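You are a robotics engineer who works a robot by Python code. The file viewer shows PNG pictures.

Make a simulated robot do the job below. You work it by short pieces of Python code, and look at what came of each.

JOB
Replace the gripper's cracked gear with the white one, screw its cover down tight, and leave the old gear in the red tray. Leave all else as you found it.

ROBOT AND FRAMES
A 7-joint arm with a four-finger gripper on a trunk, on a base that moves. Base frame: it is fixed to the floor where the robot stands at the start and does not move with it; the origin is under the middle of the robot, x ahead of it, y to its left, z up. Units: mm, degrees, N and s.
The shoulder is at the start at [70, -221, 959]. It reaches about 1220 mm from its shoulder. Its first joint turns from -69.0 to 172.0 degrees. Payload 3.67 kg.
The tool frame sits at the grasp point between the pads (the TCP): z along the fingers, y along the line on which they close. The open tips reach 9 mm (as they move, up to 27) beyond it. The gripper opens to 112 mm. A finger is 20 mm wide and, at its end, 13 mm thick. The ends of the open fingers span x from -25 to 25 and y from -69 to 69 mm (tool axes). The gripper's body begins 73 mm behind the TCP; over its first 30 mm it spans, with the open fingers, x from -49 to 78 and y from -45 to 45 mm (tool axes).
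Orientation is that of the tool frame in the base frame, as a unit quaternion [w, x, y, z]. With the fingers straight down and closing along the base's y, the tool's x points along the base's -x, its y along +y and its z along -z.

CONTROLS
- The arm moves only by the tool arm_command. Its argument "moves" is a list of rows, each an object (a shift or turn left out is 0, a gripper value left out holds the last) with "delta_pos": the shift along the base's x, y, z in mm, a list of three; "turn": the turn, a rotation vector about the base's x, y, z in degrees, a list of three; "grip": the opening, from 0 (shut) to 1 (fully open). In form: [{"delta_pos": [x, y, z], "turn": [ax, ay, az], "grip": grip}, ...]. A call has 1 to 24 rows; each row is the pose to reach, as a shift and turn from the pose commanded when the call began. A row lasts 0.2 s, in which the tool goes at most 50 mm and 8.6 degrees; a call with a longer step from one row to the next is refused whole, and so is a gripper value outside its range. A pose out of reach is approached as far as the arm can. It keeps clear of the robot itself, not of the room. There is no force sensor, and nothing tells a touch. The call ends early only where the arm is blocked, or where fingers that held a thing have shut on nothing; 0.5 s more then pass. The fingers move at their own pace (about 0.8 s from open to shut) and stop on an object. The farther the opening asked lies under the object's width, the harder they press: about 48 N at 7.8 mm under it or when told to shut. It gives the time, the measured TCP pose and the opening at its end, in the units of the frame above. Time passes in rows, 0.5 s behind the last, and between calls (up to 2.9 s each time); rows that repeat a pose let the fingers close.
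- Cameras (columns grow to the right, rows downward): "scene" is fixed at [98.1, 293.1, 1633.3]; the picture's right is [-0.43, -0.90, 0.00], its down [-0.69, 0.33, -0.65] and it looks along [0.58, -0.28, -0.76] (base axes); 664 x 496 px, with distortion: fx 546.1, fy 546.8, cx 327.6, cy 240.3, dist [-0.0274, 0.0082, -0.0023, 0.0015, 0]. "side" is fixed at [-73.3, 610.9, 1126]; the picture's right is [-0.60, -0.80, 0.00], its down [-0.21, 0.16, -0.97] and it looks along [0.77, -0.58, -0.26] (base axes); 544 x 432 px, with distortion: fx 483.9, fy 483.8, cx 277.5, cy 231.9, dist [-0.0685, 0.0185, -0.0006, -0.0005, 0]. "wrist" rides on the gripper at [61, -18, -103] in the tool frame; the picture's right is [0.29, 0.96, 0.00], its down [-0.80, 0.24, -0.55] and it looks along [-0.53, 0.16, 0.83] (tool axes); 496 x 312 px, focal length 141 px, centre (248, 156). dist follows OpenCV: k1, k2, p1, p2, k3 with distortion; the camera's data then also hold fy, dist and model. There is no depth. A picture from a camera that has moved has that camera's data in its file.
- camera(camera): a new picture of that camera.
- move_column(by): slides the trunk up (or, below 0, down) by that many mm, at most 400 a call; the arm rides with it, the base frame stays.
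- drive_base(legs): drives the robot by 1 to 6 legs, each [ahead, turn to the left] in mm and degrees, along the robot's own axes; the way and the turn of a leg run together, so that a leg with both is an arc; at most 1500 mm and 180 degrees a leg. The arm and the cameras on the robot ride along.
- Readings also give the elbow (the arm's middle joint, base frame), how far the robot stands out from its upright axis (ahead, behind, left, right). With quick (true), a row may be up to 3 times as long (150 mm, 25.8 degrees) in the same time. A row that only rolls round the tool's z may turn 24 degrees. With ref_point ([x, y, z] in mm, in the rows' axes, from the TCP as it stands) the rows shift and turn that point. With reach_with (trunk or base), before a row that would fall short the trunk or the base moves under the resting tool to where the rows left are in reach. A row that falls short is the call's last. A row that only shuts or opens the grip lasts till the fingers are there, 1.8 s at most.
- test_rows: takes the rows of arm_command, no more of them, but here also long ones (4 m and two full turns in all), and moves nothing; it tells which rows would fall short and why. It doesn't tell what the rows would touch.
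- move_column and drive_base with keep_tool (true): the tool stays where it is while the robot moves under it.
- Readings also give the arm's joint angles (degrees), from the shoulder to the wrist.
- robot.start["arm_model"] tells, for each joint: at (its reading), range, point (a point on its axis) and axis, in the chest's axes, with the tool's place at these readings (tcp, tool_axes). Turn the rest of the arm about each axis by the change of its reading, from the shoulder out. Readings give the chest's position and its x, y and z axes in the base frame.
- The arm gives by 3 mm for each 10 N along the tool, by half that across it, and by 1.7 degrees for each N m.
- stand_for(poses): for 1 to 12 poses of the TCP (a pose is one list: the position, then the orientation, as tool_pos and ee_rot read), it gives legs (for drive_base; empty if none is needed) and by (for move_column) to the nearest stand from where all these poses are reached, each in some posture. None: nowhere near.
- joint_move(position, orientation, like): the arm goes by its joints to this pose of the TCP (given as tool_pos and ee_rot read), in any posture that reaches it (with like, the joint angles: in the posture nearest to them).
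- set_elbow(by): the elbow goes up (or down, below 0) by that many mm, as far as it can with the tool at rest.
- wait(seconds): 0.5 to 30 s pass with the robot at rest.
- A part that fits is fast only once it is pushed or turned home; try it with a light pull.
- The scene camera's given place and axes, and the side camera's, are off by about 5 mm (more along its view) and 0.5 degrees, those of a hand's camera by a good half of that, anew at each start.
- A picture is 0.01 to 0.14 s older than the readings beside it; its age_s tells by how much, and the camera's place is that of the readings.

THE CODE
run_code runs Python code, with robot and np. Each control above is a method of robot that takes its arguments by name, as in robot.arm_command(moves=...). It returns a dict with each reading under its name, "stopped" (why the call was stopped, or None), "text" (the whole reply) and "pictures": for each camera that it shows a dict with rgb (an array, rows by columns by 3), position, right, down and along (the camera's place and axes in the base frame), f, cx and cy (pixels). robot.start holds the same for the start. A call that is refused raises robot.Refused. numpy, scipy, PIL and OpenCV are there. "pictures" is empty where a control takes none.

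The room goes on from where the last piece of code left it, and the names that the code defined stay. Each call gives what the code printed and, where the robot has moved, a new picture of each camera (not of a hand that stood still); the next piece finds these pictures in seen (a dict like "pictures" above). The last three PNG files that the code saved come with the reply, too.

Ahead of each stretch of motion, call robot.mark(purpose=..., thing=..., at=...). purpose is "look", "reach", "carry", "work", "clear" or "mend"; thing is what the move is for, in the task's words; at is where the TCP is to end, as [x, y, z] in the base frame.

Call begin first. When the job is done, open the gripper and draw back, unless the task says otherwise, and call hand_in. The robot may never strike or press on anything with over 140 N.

Request:
begin()

```text
The code runs in /workdir/runs/start0.
clock: 0.0
tool_pos: [494.8, -399.6, 943.9]
ee_rot: [0.001, -0.001, 1.0, 0.0]
grip_width: 111.9
joint angles: [169.6, -7.9, -29.5, 128.1, 16.2, -47.7, -39.3]
elbow: [194.2, -167.4, 1461.8]
trunk travel left (down, up): [-407.0, 433.0]
robot x, y, heading: [0.5, -0.9, 0.2]
stands out: [565.0, 280.0, 300.0, 478.0]
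chest position: [-1.3, -0.4, 959.1]
chest axes: [[1.0, 0.0, -0.0001], [0.0, 1.0, 0.0003], [0.0001, -0.0003, 1.0]]
at 0 s; pictures: scene, wrist, side
```

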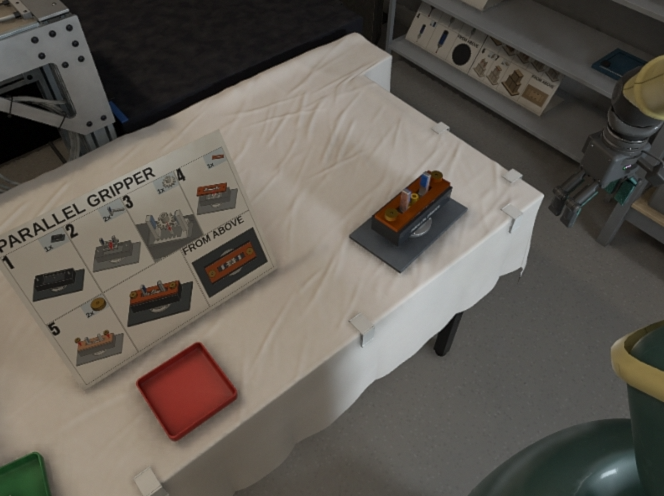

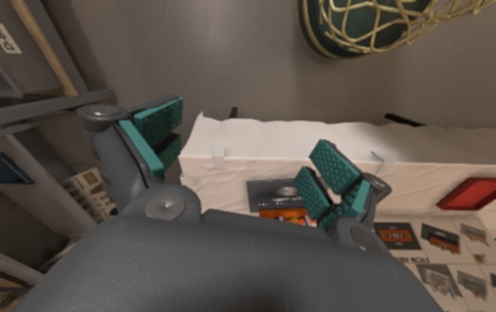

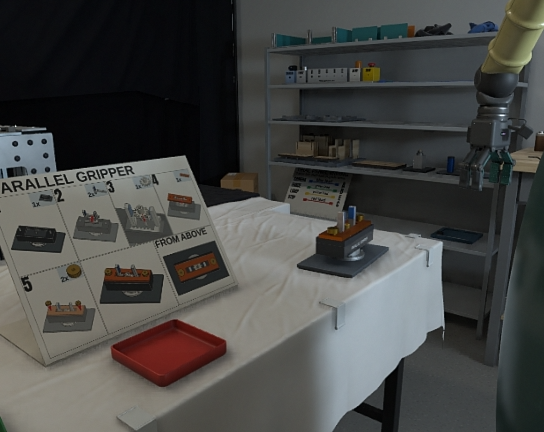

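```python
from PIL import Image
import cv2, json
print(robot.start.keys())
print(robot.start['text'])
print(robot.start['arm_model'])
P=robot.start['pictures']
for k,v in P.items():
    print(k,{a:b for a,b in v.items() if a!='rgb'})
def crop(p,box,s,name):
    im=Image.fromarray(np.asarray(p['rgb'] if isinstance(p,dict) else p).astype(np.uint8)).crop(box)
    im=im.resize((int(im.width*s),int(im.height*s)),Image.BICUBIC); im.save(name)
crop(P['scene'],(0,120,290,400),4,'a.png')
crop(P['scene'],(340,150,480,280),8,'b.png')
crop(P['side'],(0,150,250,370),5,'c.png')
```

```text
dict_keys(['stopped', 'text', 'clock', 'tool_pos', 'ee_rot', 'grip_width', 'joint angles', 'elbow', 'trunk travel left (down, up)', 'robot x, y, heading', 'stands out', 'chest position', 'chest axes', 'pictures', 'arm_model'])
clock: 0.0
tool_pos: [494.8, -399.6, 943.9]
ee_rot: [0.001, -0.001, 1.0, 0.0]
grip_width: 111.9
joint angles: [169.6, -7.9, -29.5, 128.1, 16.2, -47.7, -39.3]
elbow: [194.2, -167.4, 1461.8]
trunk travel left (down, up): [-407.0, 433.0]
robot x, y, heading: [0.5, -0.9, 0.2]
stands out: [565.0, 280.0, 300.0, 478.0]
chest position: [-1.3, -0.4, 959.1]
chest axes: [[1.0, 0.0, -0.0001], [0.0, 1.0, 0.0003], [0.0001, -0.0003, 1.0]]
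{'at': [169.6, -7.93, -29.46, 128.07, 16.24, -47.68, -39.26], 'range': [[-66.0, 170.0], [-23.0, 147.0], [-147.0, 147.0], [2.0, 144.0], [-164.0, 164.0], [-115.0, 115.0], [-172.0, 172.0]], 'point': [[69.9, -135.9, 0.1], [69.9, -221.2, 0.2], [97.8, -199.6, 152.1], [194.6, -167.1, 503.4], [307.4, -246.1, 426.2], [494.7, -399.1, 207.0], [494.8, -399.2, 152.0]], 'axis': [[0.0, -1.0, 0.0003], [0.9836, -0.0001, -0.1805], [0.1788, 0.1383, 0.9741], [0.4621, 0.8623, -0.2072], [0.5736, -0.4688, -0.6717], [-0.6328, -0.7743, 0.0], [0.0017, -0.0014, -1.0]], 'slides': [False, False, False, False, False, False, False], 'tcp': [495.1, -399.4, -14.5], 'tool_axes': [[-1.0, -0.0001, -0.0017], [-0.0001, 1.0, -0.0014], [0.0017, -0.0014, -1.0]]}
scene {'position': array([  98.1,  293.1, 1633.3]), 'right': array([-0.4332, -0.9013,  0.    ]), 'down': array([-0.6863,  0.3298, -0.6482]), 'along': array([ 0.5842, -0.2808, -0.7615]), 'f': 546.1, 'cx': 327.6, 'cy': 240.3, 'fy': 546.8, 'dist': array([-0.0274,  0.0082, -0.0023,  0.0015,  0.    ]), 'model': 'radial', 'age_s': 0.056}
wrist {'position': array([ 434. , -417.2, 1046.4]), 'right': array([-0.288 ,  0.9576, -0.0011]), 'down': array([0.7968, 0.2402, 0.5544]), 'along': array([ 0.5312,  0.1588, -0.8322]), 'f': 140.6, 'cx': 248.0, 'cy': 156.0, 'age_s': 0.044}
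side {'position': array([ -73.3,  610.9, 1126. ]), 'right': array([-0.6014, -0.7989,  0.    ]), 'down': array([-0.2089,  0.1573, -0.9652]), 'along': array([ 0.7711, -0.5805, -0.2615]), 'f': 483.9, 'cx': 277.5, 'cy': 231.9, 'fy': 483.8, 'dist': array([-0.0685,  0.0185, -0.0006, -0.0005,  0.    ]), 'model': 'radial', 'age_s': 0.058}
at 0 s; pictures: a.png, b.png, c.png
```

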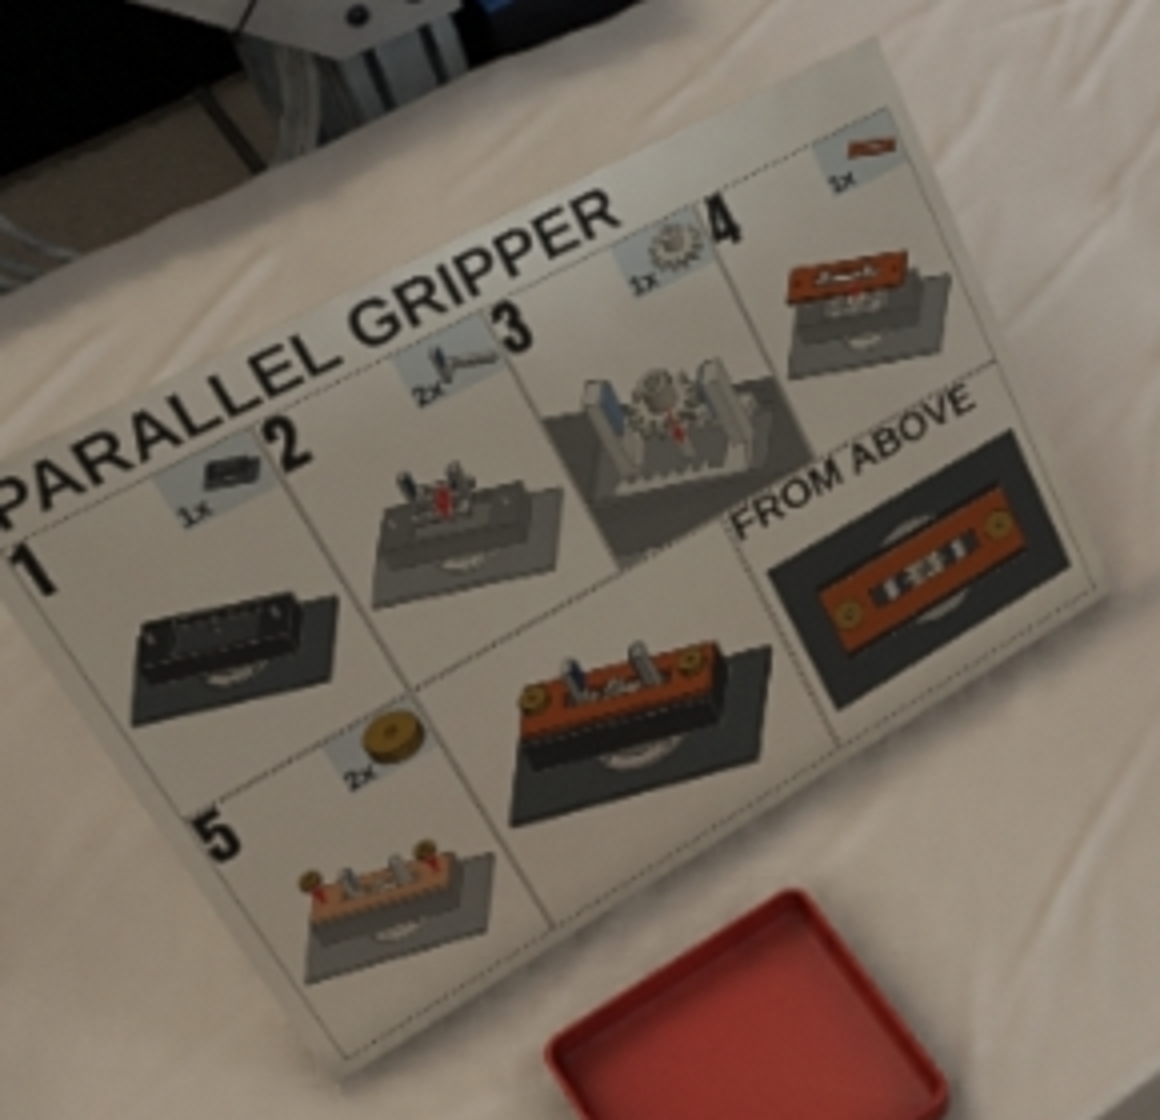

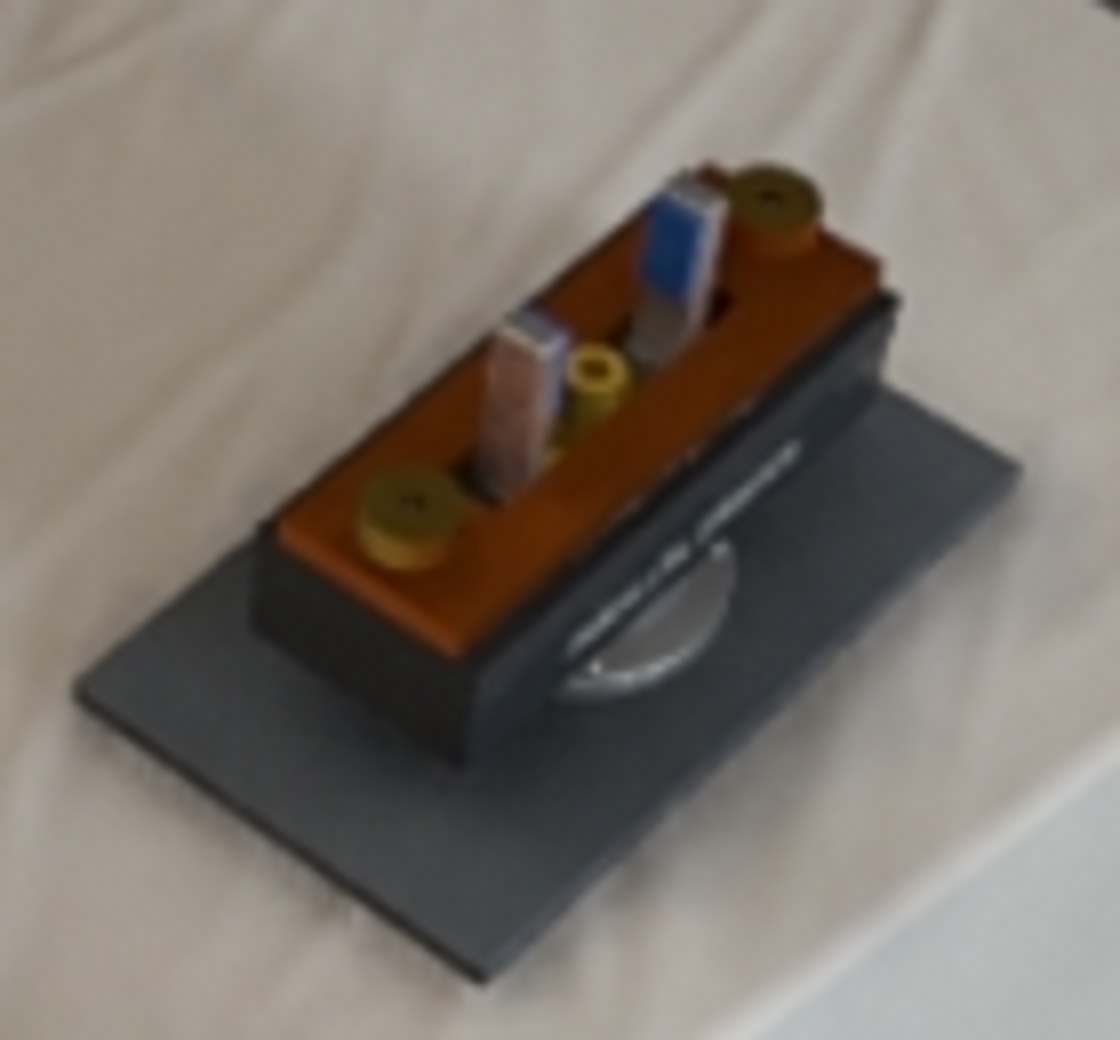

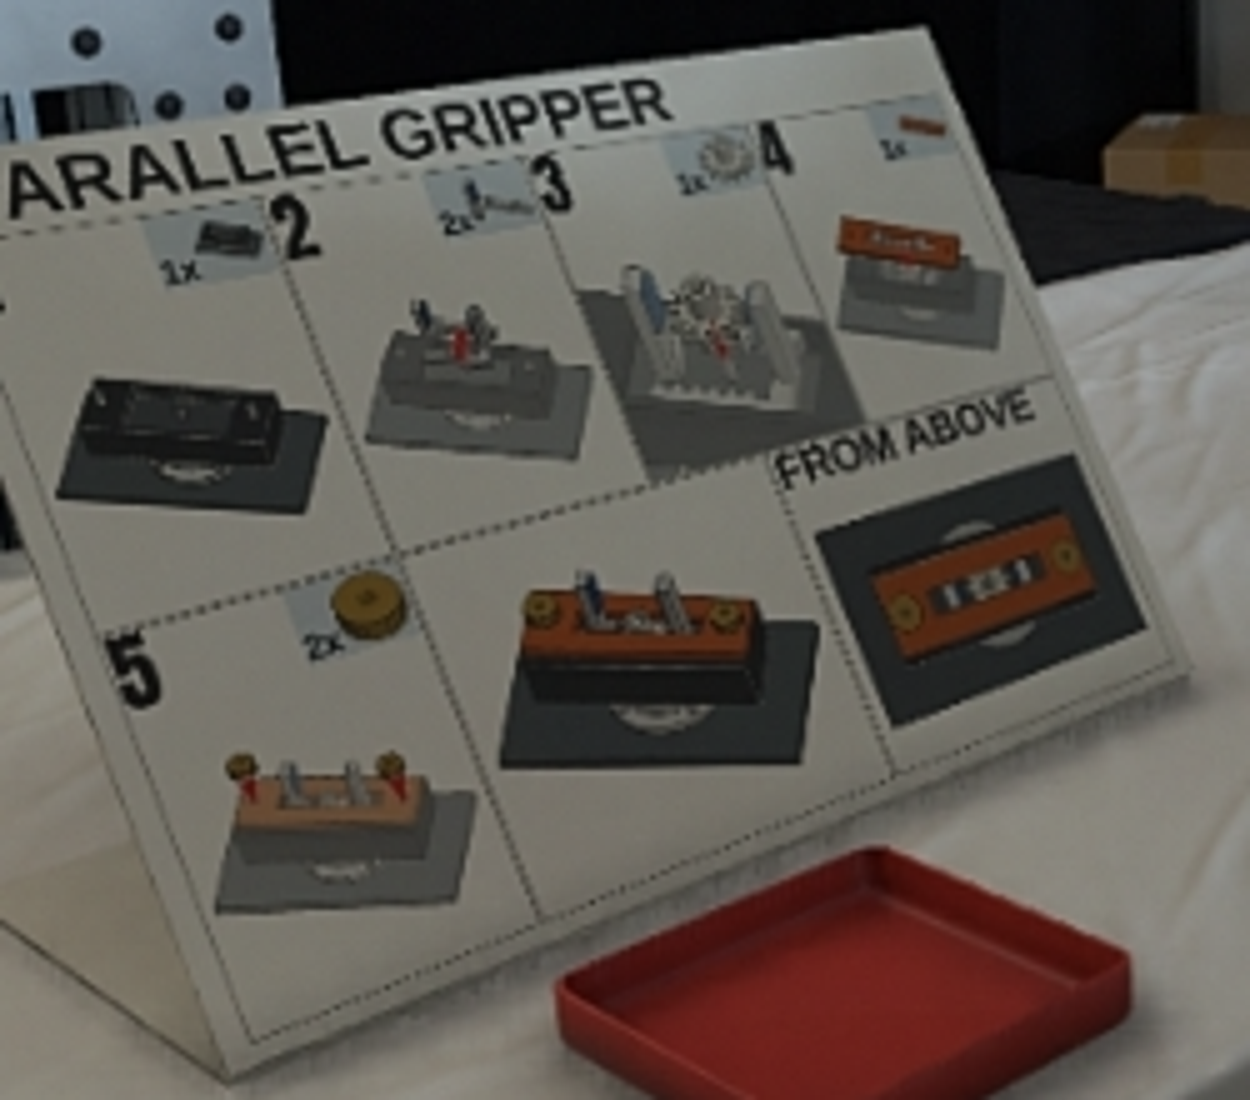

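```python
crop(P['side'],(285,190,400,290),10,'a.png')
crop(P['wrist'],(0,0,496,312),3,'b.png')
crop(P['scene'],(0,330,260,496),5,'c.png')
def Kd(p):
    K=np.array([[p['f'],0,p['cx']],[0,p.get('fy',p['f']),p['cy']],[0,0,1.]])
    return K,np.array(p.get('dist',np.zeros(5)),float)
def ray(p,u,v):
    K,d=Kd(p)
    n=cv2.undistortPoints(np.array([[[u,v]]],float),K,d)[0,0]
    r=n[0]*np.array(p['right'])+n[1]*np.array(p['down'])+np.array(p['along'])
    return np.array(p['position'],float),r/np.linalg.norm(r)
def onz(p,u,v,z):
    o,r=ray(p,u,v); return o+r*(z-o[2])/r[2]
def proj(p,X):
    X=np.atleast_2d(np.array(X,float))-p['position']
    R=np.array([p['right'],p['down'],p['along']]); c=X@R.T
    K,d=Kd(p)
    return cv2.projectPoints(c,np.zeros(3),np.zeros(3),K,d)[0][:,0]
def tri(obs):
    A=np.zeros((3,3));b=np.zeros(3);rs=[]
    for p,u,v in obs:
        o,r=ray(p,u,v);M=np.eye(3)-np.outer(r,r);A+=M;b+=M@o;rs.append((o,M))
    X=np.linalg.solve(A,b)
    return X.round(1),[round(np.linalg.norm(M@(X-o)),1) for o,M in rs]
```

```text
at 0 s; pictures: a.png, b.png, c.png
```

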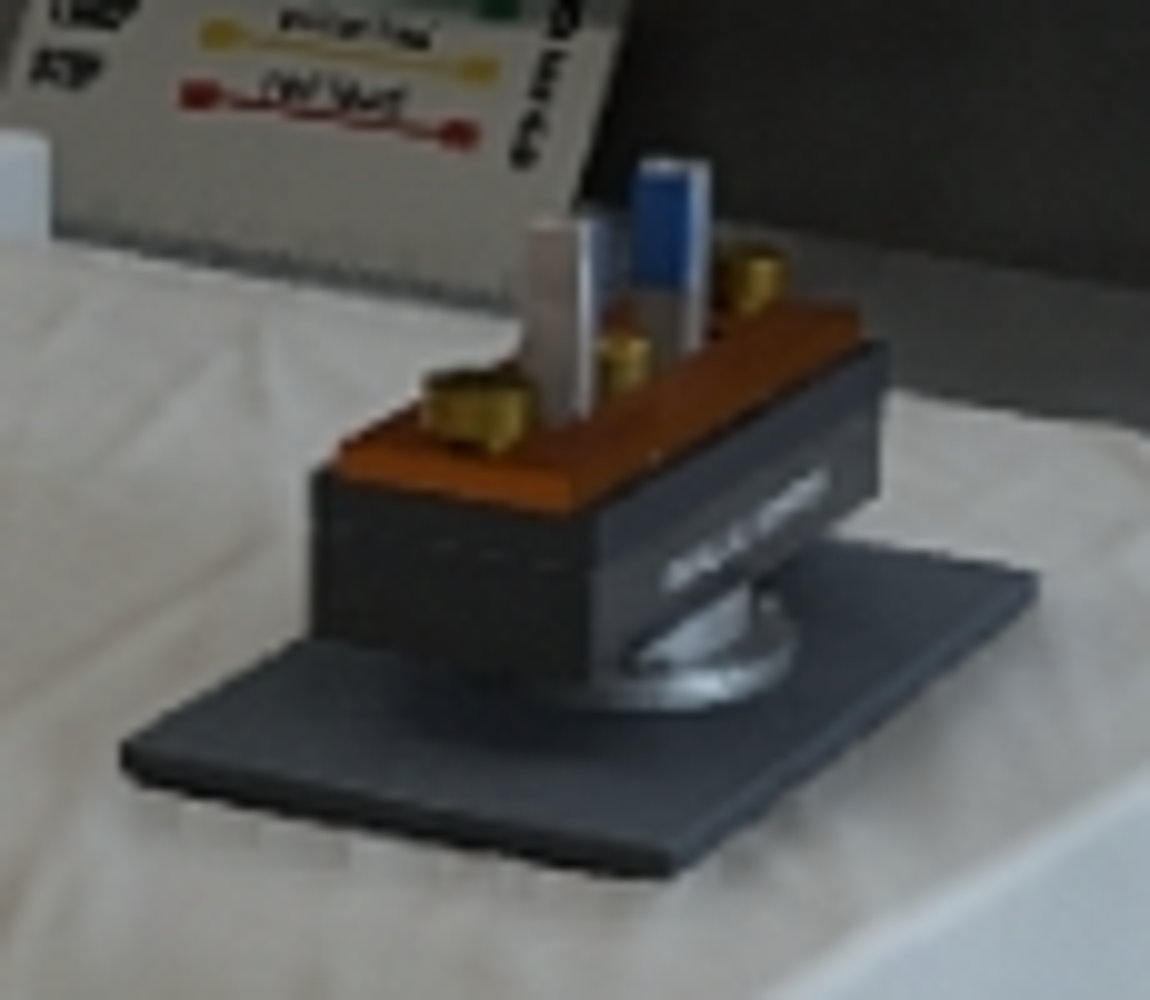

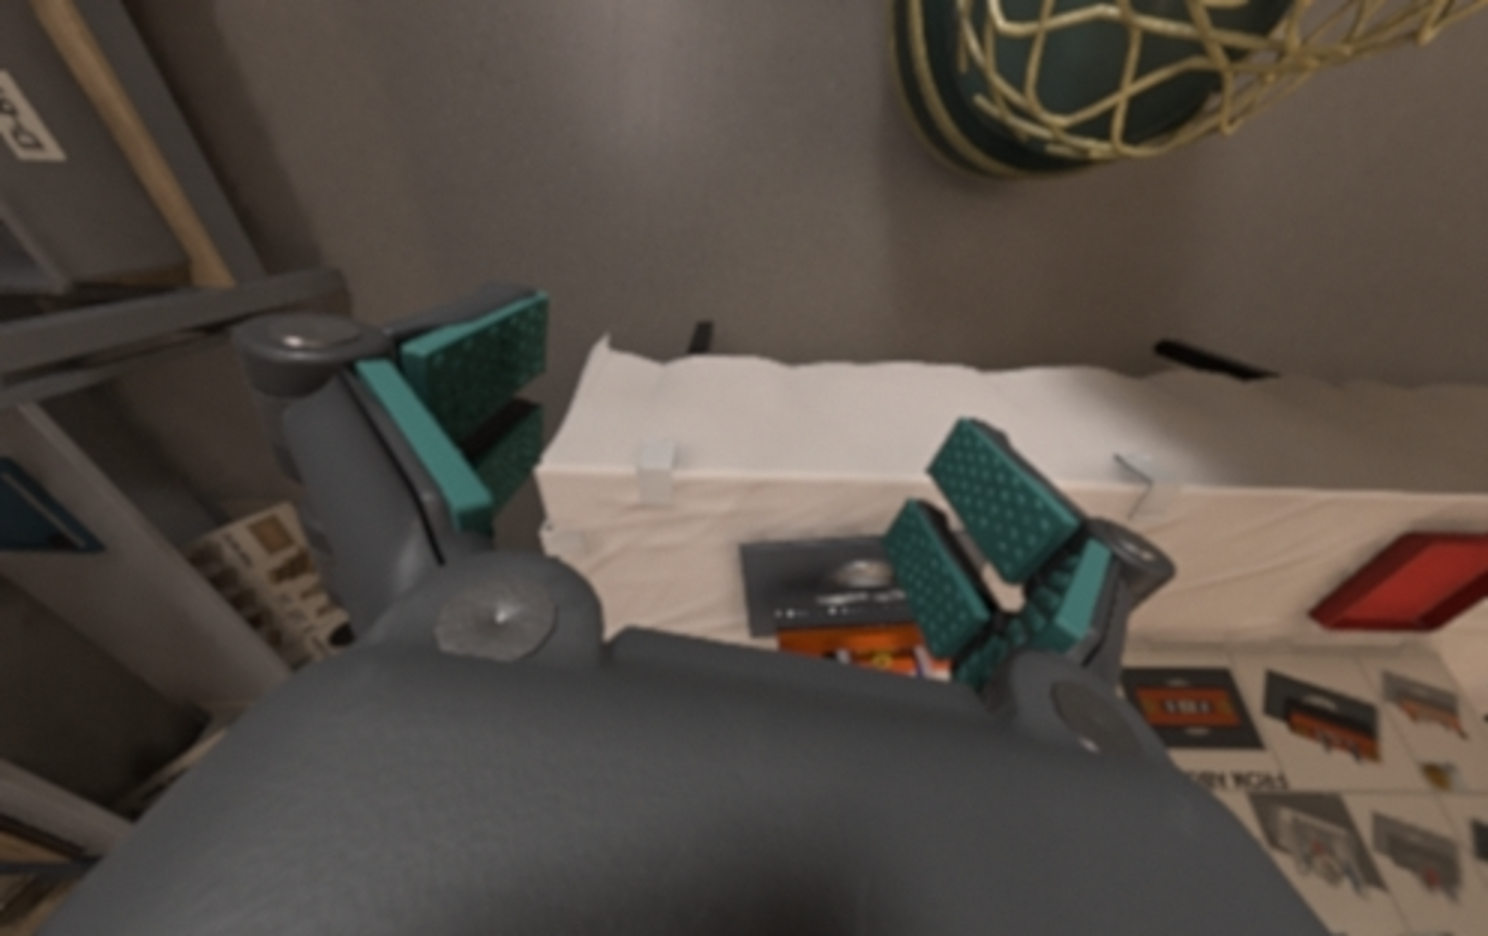

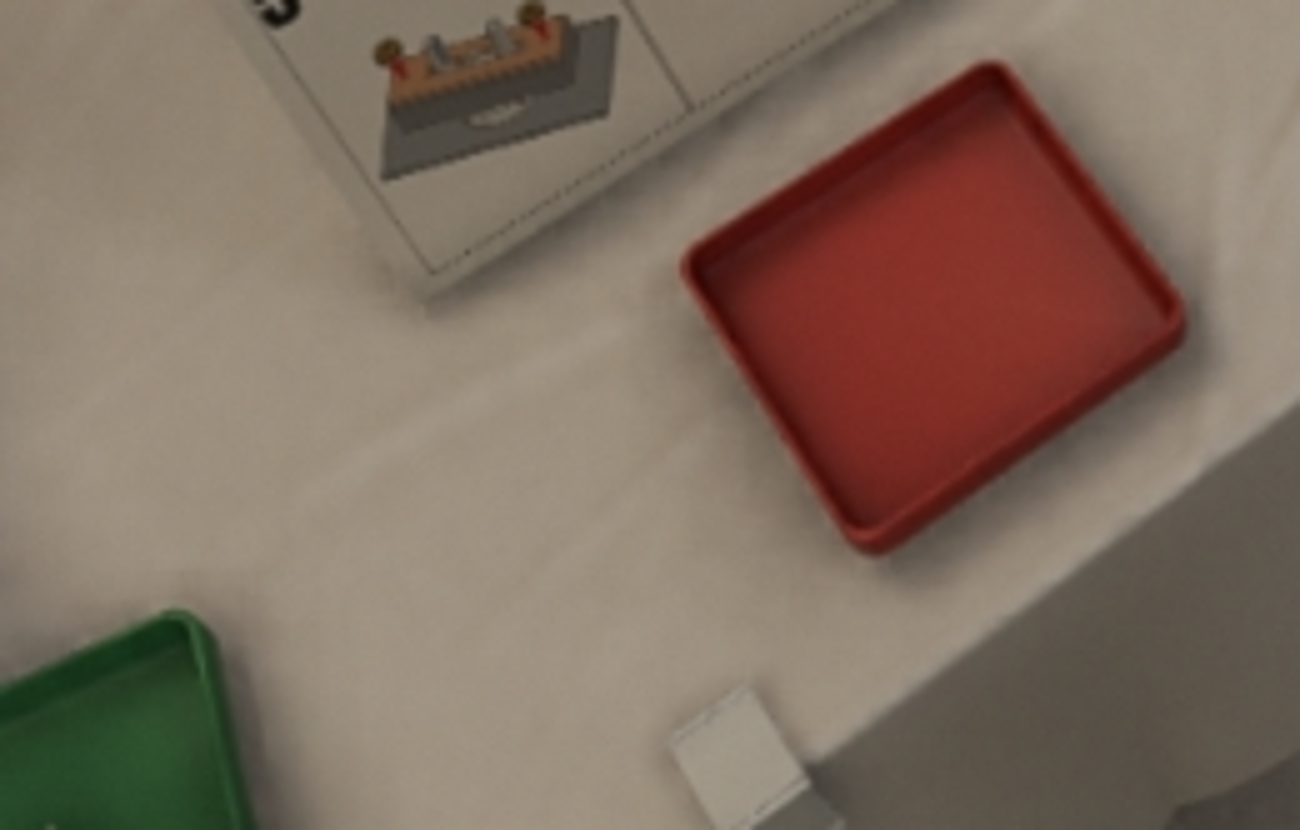

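```python
S,D,W=P['scene'],P['side'],P['wrist']
def s8(x,y): return (S,340+x/8-.5,150+y/8-.5)
def d10(x,y): return (D,285+x/10-.5,190+y/10-.5)
pts={'plate far-left':((76,688),(122,745)),'plate near-left':((484,972),(676,852)),'plate near-right':((1020,464),(1040,574)),
'nutL top':((412,502),(478,380)),'nutR top':((772,198),(745,250)),
'cover FL':((278,527),(338,447)),'cover NL':((460,643),(570,483)),'cover NR':((882,262),(862,310)),
'hub':((595,369),(618,340)),'jawL':((530,328),(565,215)),'jawR':((695,192),(675,162))}
for k,(a,b) in pts.items(): print(k,tri([s8(*a),d10(*b)]))
for k,a,b in [('tray far right',(990/5,330+64/5),(875/5,150+850/5)),('tray near right',(1186/5,330+312/5),(1128/5,150+952/5)),('tray far left',(684/5,330+266/5),(557/5,150+990/5)),('sheet BL',(428/5,330+308/5),(228/5,150+1075/5)),('sheet BR',(1108/4,120+598/4),(1192/5,150+670/5)),('sheet TR',(876/4,120+38/4),(926/5,150+27/5))]:
    print(k,tri([(S,a[0]-.5,a[1]-.5),(D,b[0]-.5,b[1]-.5)]))
```

```text
plate far-left (array([765.8, -78.1, 753.3]), [np.float64(0.3), np.float64(0.3)])
plate near-left (array([ 635.1, -128.3,  753.9]), [np.float64(1.2), np.float64(1.2)])
plate near-right (array([ 721.5, -351.5,  756.5]), [np.float64(1.2), np.float64(1.2)])
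nutL top (array([ 716.5, -143.4,  842.6]), [np.float64(0.5), np.float64(0.5)])
nutR top (array([ 768.1, -283.9,  844.6]), [np.float64(0.8), np.float64(0.8)])
cover FL (array([ 736. , -117.6,  826.5]), [np.float64(0.3), np.float64(0.3)])
cover NL (array([ 682.1, -139.5,  826.3]), [np.float64(0.0), np.float64(0.0)])
cover NR (array([ 748.1, -307.8,  829. ]), [np.float64(0.4), np.float64(0.4)])
hub (array([ 740.9, -212.8,  836.8]), [np.float64(0.1), np.float64(0.1)])
jawL (array([ 729.8, -182. ,  874.3]), [np.float64(0.0), np.float64(0.0)])
jawR (array([ 754.1, -244.6,  874.8]), [np.float64(0.7), np.float64(0.7)])
tray far right (array([652.7, 289.9, 757.6]), [np.float64(0.1), np.float64(0.1)])
tray near right (array([530.6, 258.9, 759.6]), [np.float64(1.3), np.float64(1.3)])
tray far left (array([624.5, 411.4, 753.9]), [np.float64(1.3), np.float64(1.3)])
sheet BL (array([658.4, 501.9, 737.6]), [np.float64(3.9), np.float64(3.9)])
sheet BR (array([753.5,  94.2, 748. ]), [np.float64(0.4), np.float64(0.4)])
sheet TR (array([ 901.7,  129.5, 1011.2]), [np.float64(2.6), np.float64(2.6)])
at 0 s; pictures: none, as the robot has not moved
```

```python
np.set_printoptions(precision=2,suppress=True,linewidth=160)
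for k,(u,v,z) in {'green FR':(38,452,755),'green edge':(50,495,755),'green far':(0,467,755),'white bit':(10,495,750),'edge1':(165,482,742),'edge2':(260,411,743),'edge3':(541,195,749),'redNL':(174,438,757),'red c':(187,391,757)}.items(): print(k,onz(S,u,v,z))
crop(S,(0,440,70,496),14,'a.png'); crop(D,(0,380,70,432),14,'b.png')
from scipy.spatial.transform import Rotation as Rot
R0=np.diag([-1.,1,-1])
def Ry(yaw): return Rot.from_euler('z',yaw,degrees=True).as_matrix()@R0
def quat(R):
    q=Rot.from_matrix(R).as_quat(); return [float(q[3]),float(q[0]),float(q[1]),float(q[2])]
def q2R(q): return Rot.from_quat([q[1],q[2],q[3],q[0]]).as_matrix()
print(robot.stand_for(poses=[[742,-213,850]+quat(Ry(20)),[768,-284,860]+quat(Ry(20)),[550,660,780]+quat(Ry(20))])['text'])
for p in [(550,660,780),(550,700,780),(520,640,780)]:
    print(robot.test_rows(moves=[{'delta_pos':list(np.array(p)-np.array([494.8,-399.6,943.9])),'turn':[0,0,40]}])['text'])
```

```text
green FR [570.89 581.98 755.  ]
green edge [494.77 573.72 755.  ]
green far [571.88 640.07 755.  ]
white bit [523.21 631.7  750.  ]
edge1 [443.75 410.29 742.  ]
edge2 [488.06 233.14 743.  ]
edge3 [ 686.88 -532.6   749.  ]
redNL [499.07 376.87 757.  ]
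red c [569.1  334.38 757.  ]
legs: [[0.0, -90.0], [-225.0, 0.0], [0.0, 105.0]]
by: 0.0
would fall short: row 1 (row 1: the arm would meet the robot's body; short by 1014.0 mm and 37.0 degrees; no clear posture reaches the last pose from here; with reach_with the robot looks for a place from which the rows are in reach)
would fall short: row 1 (row 1: the arm would meet the robot's body; short by 1054.0 mm and 38.0 degrees; no clear posture reaches the last pose from here; with reach_with the robot looks for a place from which the rows are in reach)
would fall short: row 1 (row 1: the arm would meet the robot's body; short by 996.0 mm and 37.0 degrees; no clear posture reaches the last pose from here; with reach_with the robot looks for a place from which the rows are in reach)
at 0 s; pictures: scene, wrist, side, a.png, b.png
```

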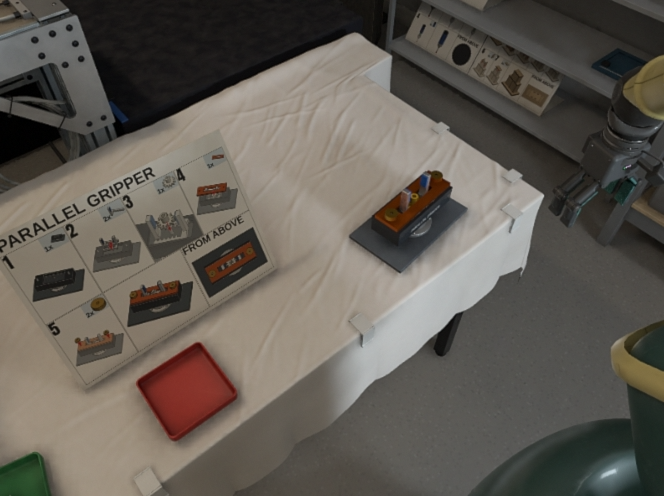

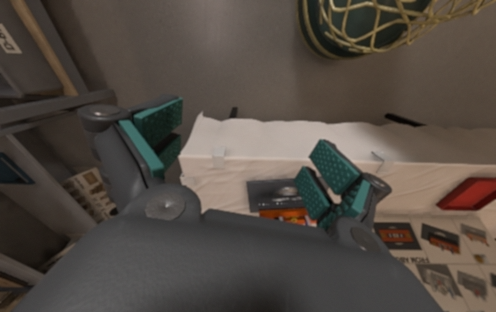

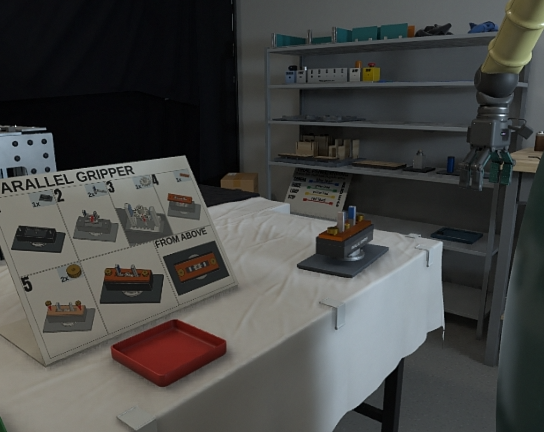

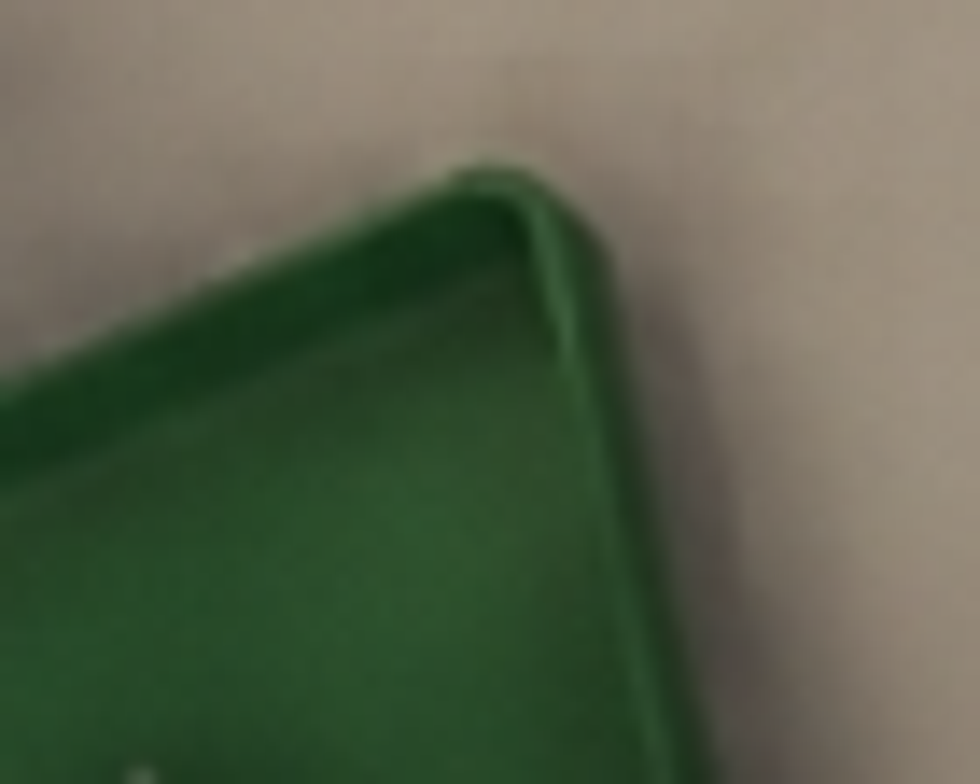

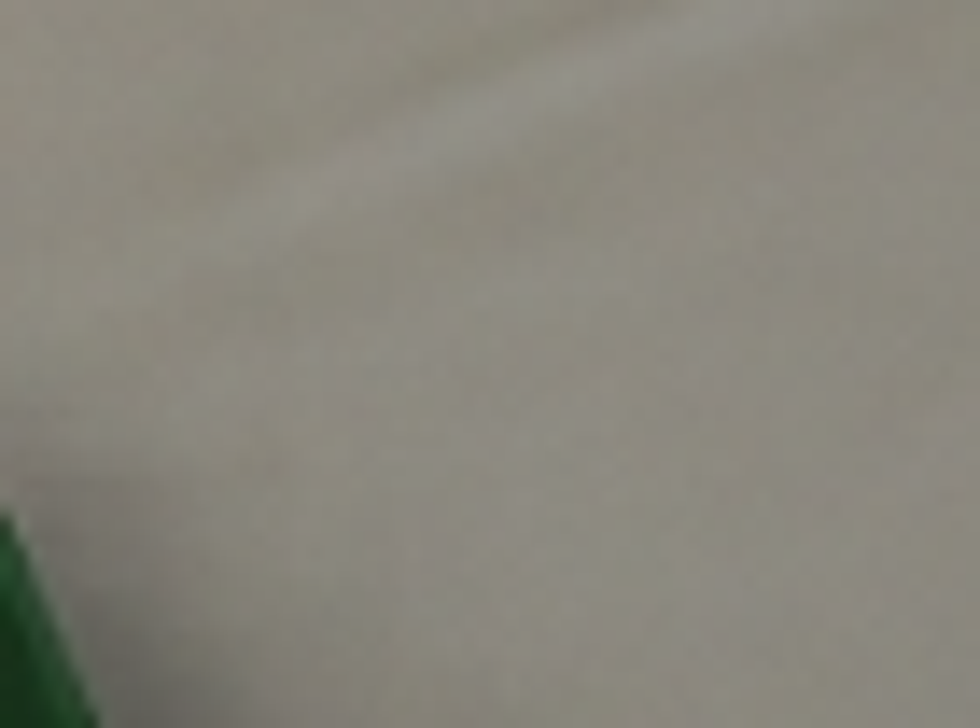

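```python
P0=np.array([494.8,-399.6,943.9])
for g in [(510,640,790),(500,660,790),(569,334,790)]:
  for yaw in (20,65,110):
    print(g,yaw,robot.stand_for(poses=[[742,-213,850]+quat(Ry(110)),[768,-284,860]+quat(Ry(20)),list(g)+quat(Ry(yaw))])['text'].replace('\n',' '))
def T(*wps):
    return robot.test_rows(moves=[{'delta_pos':list(np.array(p[:3],float)-P0),'turn':[0,0,p[3]]} for p in wps])['text']
print(T((716,-143,950,20)))
print(T((716,-143,950,20),(716,-143,860,20),(716,-143,860,110),(716,-143,860,179)))
print(T((716,-143,950,20),(716,-143,860,20),(716,-143,860,-70),(716,-143,860,-160)))
print(T((716,-143,950,20),(569,334,850,60),(569,334,790,60),(569,334,850,60),(510,640,850,60),(510,640,790,60)))
```

```text
(510, 640, 790) 20 legs: [[0.0, -90.0], [-75.0, 0.0], [0.0, 120.0]] by: 0.0
(510, 640, 790) 65 legs: [[0.0, -90.0], [-225.0, 0.0], [0.0, 90.0]] by: 0.0
(510, 640, 790) 110 legs: [[0.0, -90.0], [-150.0, 0.0], [0.0, 105.0]] by: 0.0
(500, 660, 790) 20 legs: [[0.0, -90.0], [-225.0, 0.0], [0.0, 105.0]] by: 0.0
(500, 660, 790) 65 legs: [[0.0, -90.0], [-150.0, 0.0], [0.0, 105.0]] by: 0.0
(500, 660, 790) 110 legs: [[0.0, -90.0], [-150.0, 0.0], [0.0, 105.0]] by: 0.0
(569, 334, 790) 20 legs: [] by: 0.0
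(569, 334, 790) 65 legs: [] by: 0.0
(569, 334, 790) 110 legs: [] by: 0.0
every row is in reach
every row is in reach
every row is in reach
would fall short: row 5, 6 (row 5: the arm would meet the robot's body; short by 245.0 mm and 0.0 degrees; no clear posture reaches the last pose from here; with reach_with the robot looks for a place from which the rows are in reach)
at 0 s; pictures: scene, wrist, side
```

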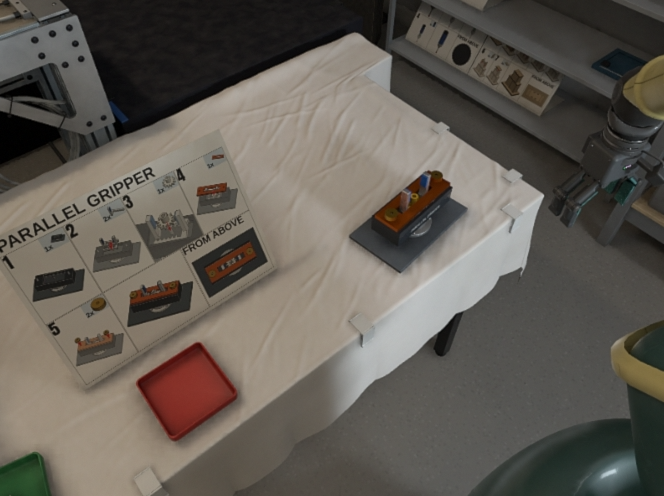

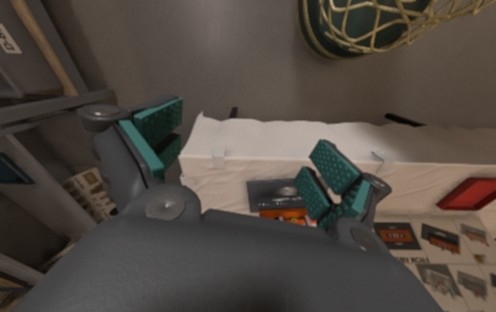

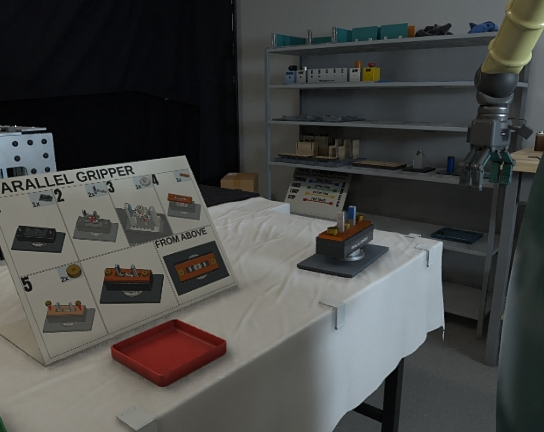

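```python
def Rz(a): return Rot.from_euler('z',a,degrees=True).as_matrix()
def TH(h,*wps):
    return T(*[tuple(Rz(-h)@np.array(p[:3],float))+(p[3]-h,) for p in wps])
for h in (30,36,42):
    print(h,TH(h,(716,-143,950,20),(716,-143,860,20),(716,-143,860,110),(716,-143,860,179),(716,-143,860,20),(716,-143,860,-130)))
    print(h,TH(h,(742,-213,950,20),(742,-213,850,20),(742,-213,950,20),(569,334,850,40),(569,334,790,40),(569,334,850,40),(500,670,850,50),(500,670,775,50),(500,670,900,50),(742,-213,950,20),(742,-213,850,20)))
def gam(p,g=0.6): return (255*(np.asarray(p['rgb'])/255.)**g).astype(np.uint8)
crop(gam(S),(540,110,664,240),8,'a.png'); crop(gam(D),(455,90,545,200),10,'b.png')
```

```text
30 every row is in reach
30 every row is in reach
36 every row is in reach
36 every row is in reach
42 every row is in reach
42 every row is in reach
at 0 s; pictures: scene, wrist, side, a.png, b.png
```

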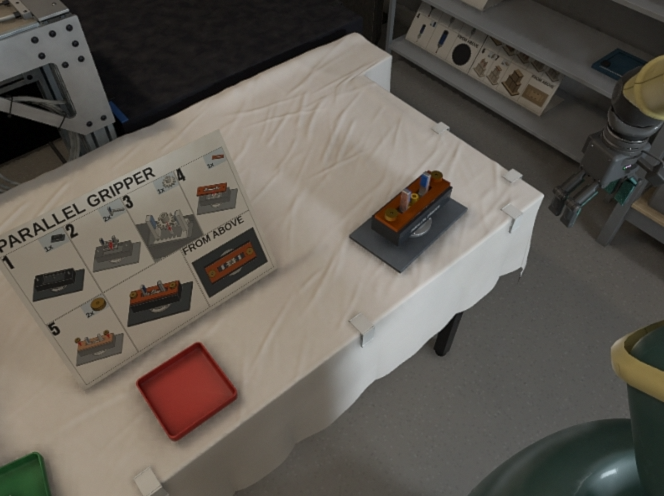

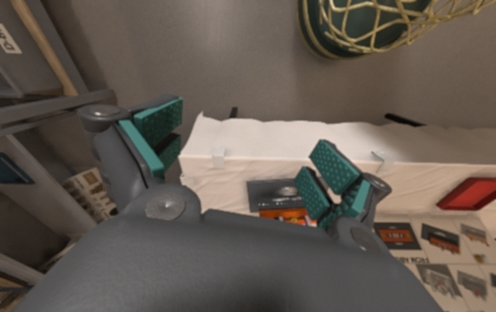

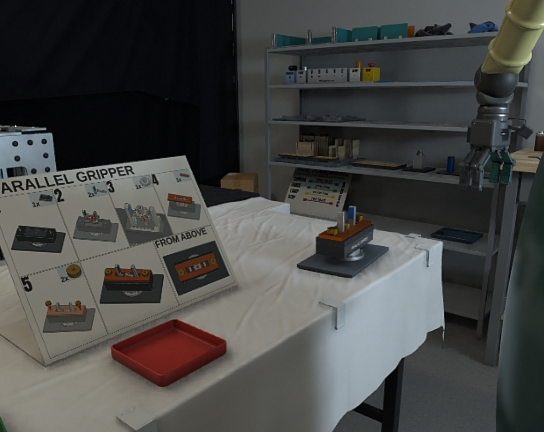

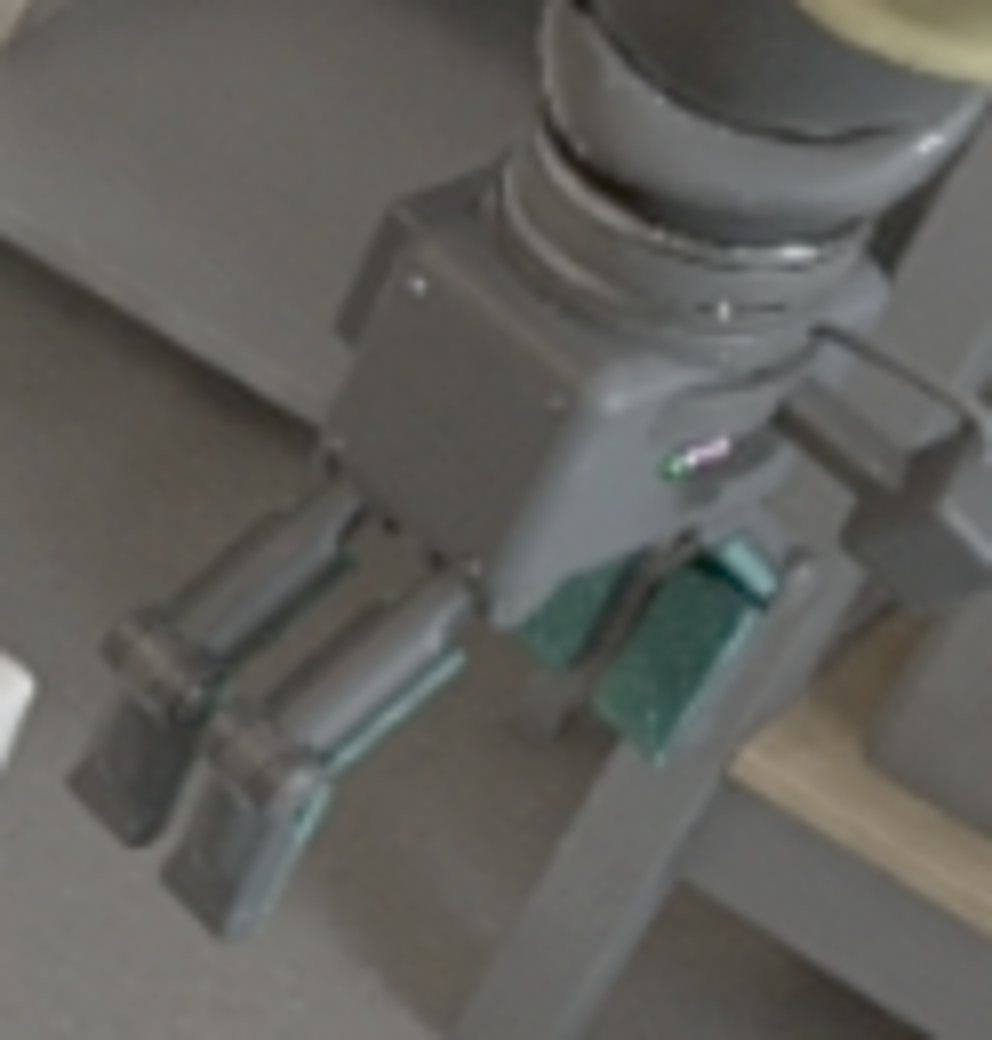

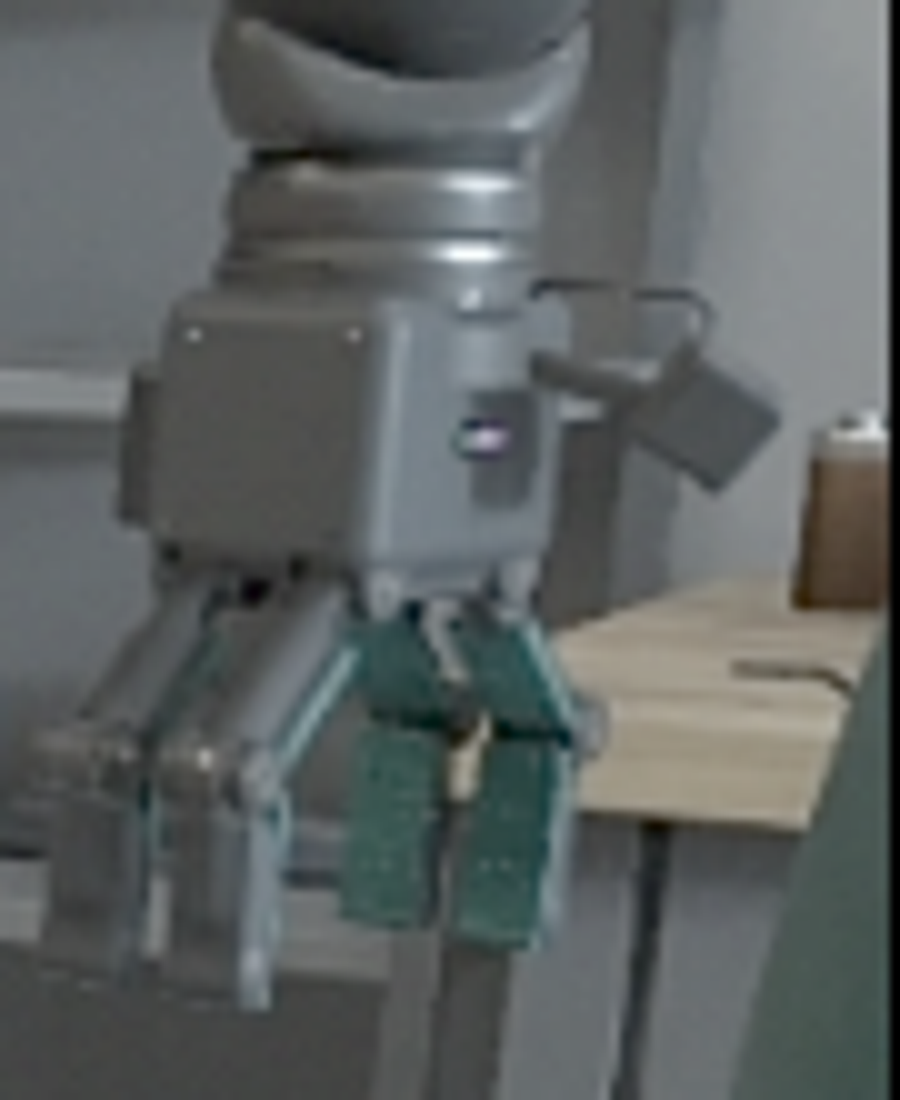

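```python
Rt=q2R(robot.start['ee_rot']); 
WT=dict(W); WT['position']=Rt.T@(W['position']-P0)
for k in ('right','down','along'): WT[k]=Rt.T@W[k]
np.set_printoptions(precision=4)
print({k:WT[k] for k in ('position','right','down','along')})
np.set_printoptions(precision=2)
from PIL import ImageDraw
def view(p,box,s,name,pts=(),lines=(),g=0.7,grid=False):
    im=Image.fromarray(gam(p,g)).crop(box); im=im.resize((int(im.width*s),int(im.height*s)),Image.BICUBIC)
    d=ImageDraw.Draw(im)
    f=lambda q:((q[0]+.5-box[0])*s,(q[1]+.5-box[1])*s)
    for L in lines:
        d.line([f(q) for q in proj(p,L)],fill=(0,255,255),width=1)
    if len(pts):
        for q in proj(p,pts):
            x,y=f(q); d.line([x-4,y,x+4,y],fill=(255,0,255)); d.line([x,y-4,x,y+4],fill=(255,0,255))
    im.save(name)
tips=[(x,y,9) for x in (-25,-5,5,25) for y in (-56,56)]
view(WT,(70,85,220,235),7,'a.png',tips); view(WT,(280,125,410,265),8,'b.png',tips)
```

```text
{'position': array([  60.63  ,  -17.4786, -102.6214]), 'right': array([0.2861, 0.9582, 0.0005]), 'down': array([-0.7984,  0.2386, -0.5528]), 'along': array([-0.5299,  0.1577,  0.8333])}
at 0 s; pictures: a.png, b.png
```

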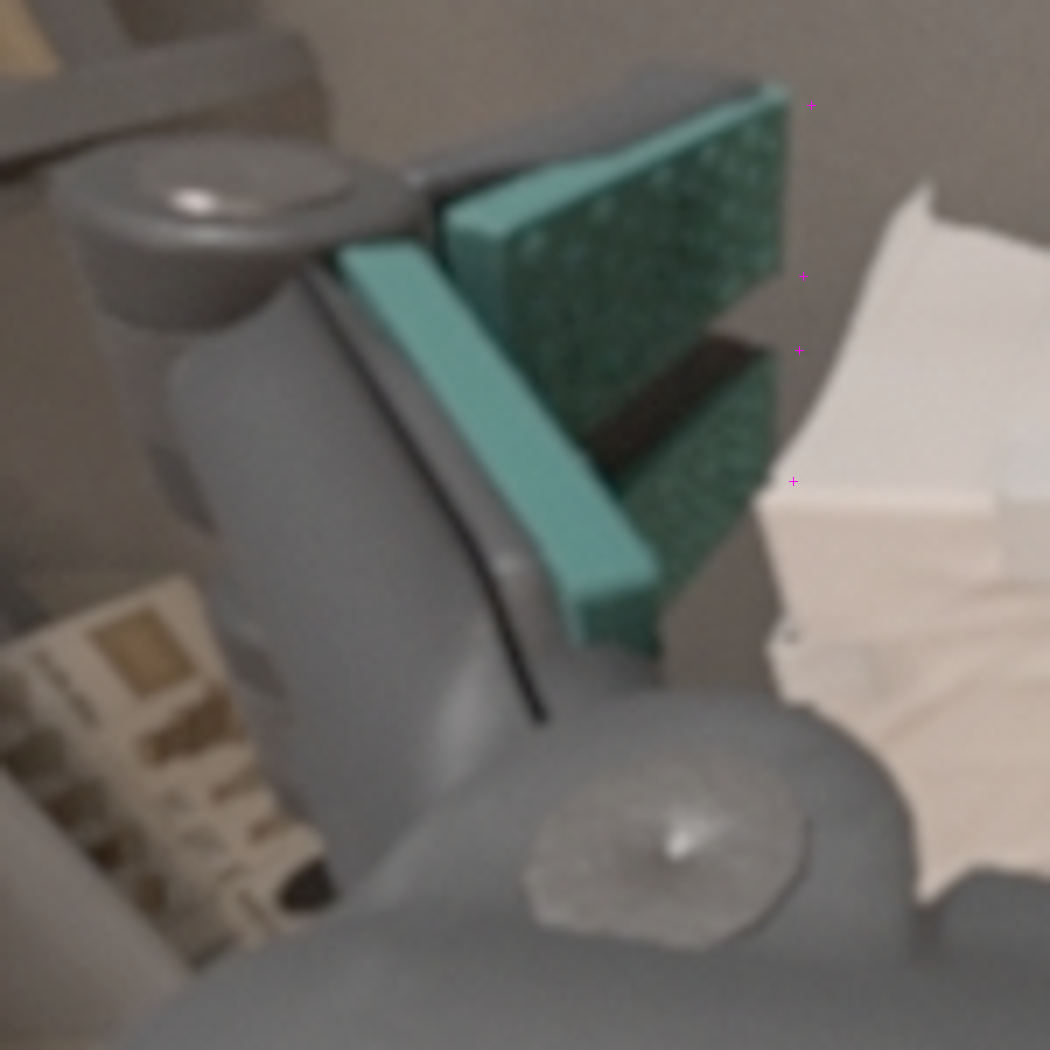

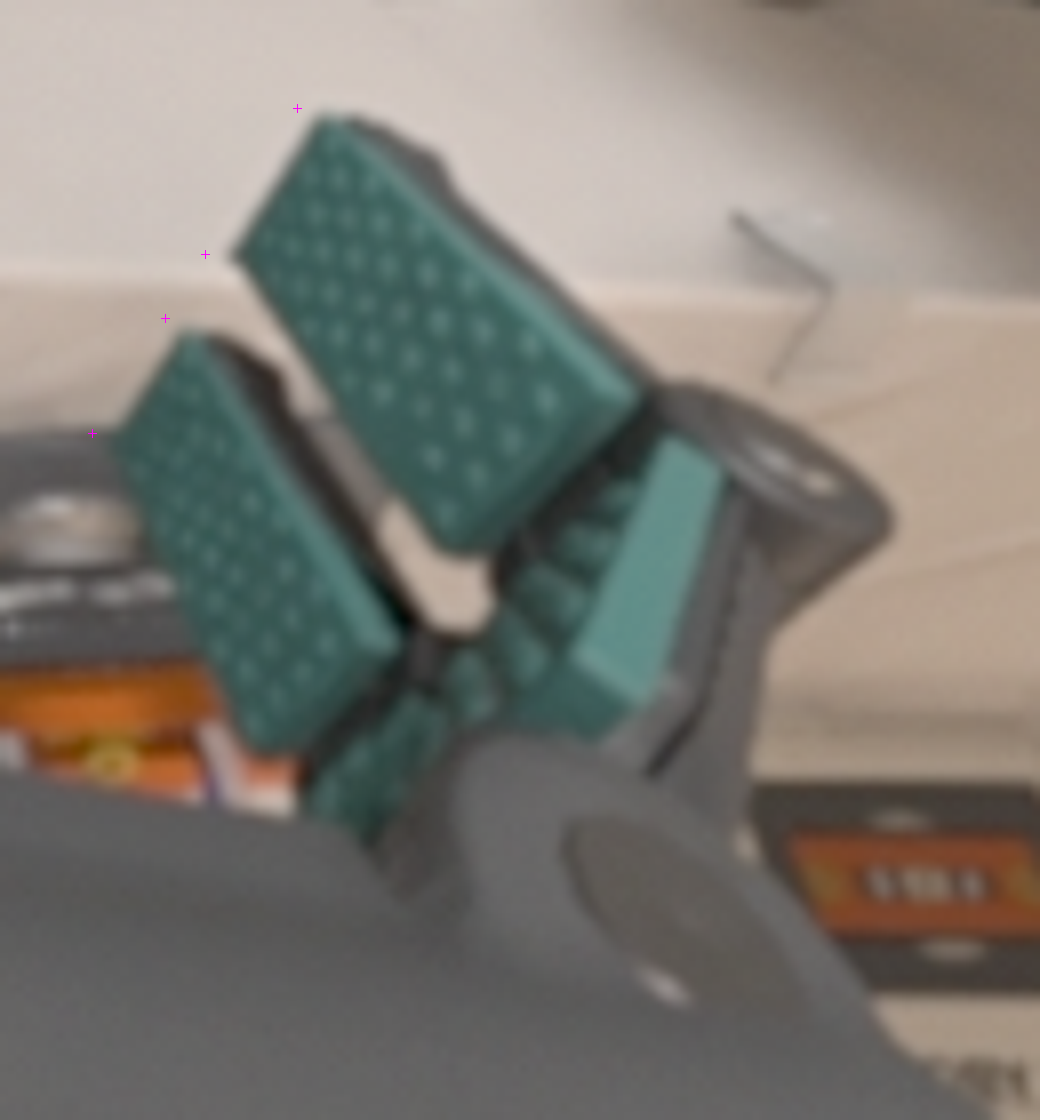

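```python
def symtri(a,b,cam=WT):
    o1,r1=ray(cam,*a);o2,r2=ray(cam,*b);m=np.array([1,-1,1])
    o1=o1*m;r1=r1*m
    M1=np.eye(3)-np.outer(r1,r1);M2=np.eye(3)-np.outer(r2,r2)
    X=np.linalg.solve(M1+M2,M1@o1+M2@o2);return X,np.linalg.norm(M1@(X-o1)).round(2)
la=lambda x,y:(70+x/7-.5,85+y/7-.5); rb=lambda x,y:(280+x/8-.5,125+y/8-.5)
for k,a,b in [('tip25',(792,90),(322,113)),('tip5',(783,270),(231,257)),('tip-5',(778,349),(187,331)),('root25',(505,238),(615,412)),('knuckle',(247,180),(785,460)),('knuckle out',(50,185),(893,520)),('base',(668,850),(685,925)),('tip back',(645,66),(440,160))]:
    print(k,symtri(la(*a),rb(*b)))
```

```text
tip25 (array([26.37, 57.33,  6.76]), np.float64(0.32))
tip5 (array([ 6.63, 57.34,  6.34]), np.float64(0.15))
tip-5 (array([-4.11, 57.6 ,  6.25]), np.float64(0.2))
root25 (array([ 27.52,  56.18, -42.65]), np.float64(0.42))
knuckle (array([ 27.65,  69.71, -43.72]), np.float64(0.29))
knuckle out (array([ 26.17,  77.81, -46.47]), np.float64(0.14))
base (array([ 28.75,  27.99, -81.87]), np.float64(0.08))
tip back (array([25.89, 70.18,  3.25]), np.float64(0.02))
at 0 s; pictures: none, as the robot has not moved
```

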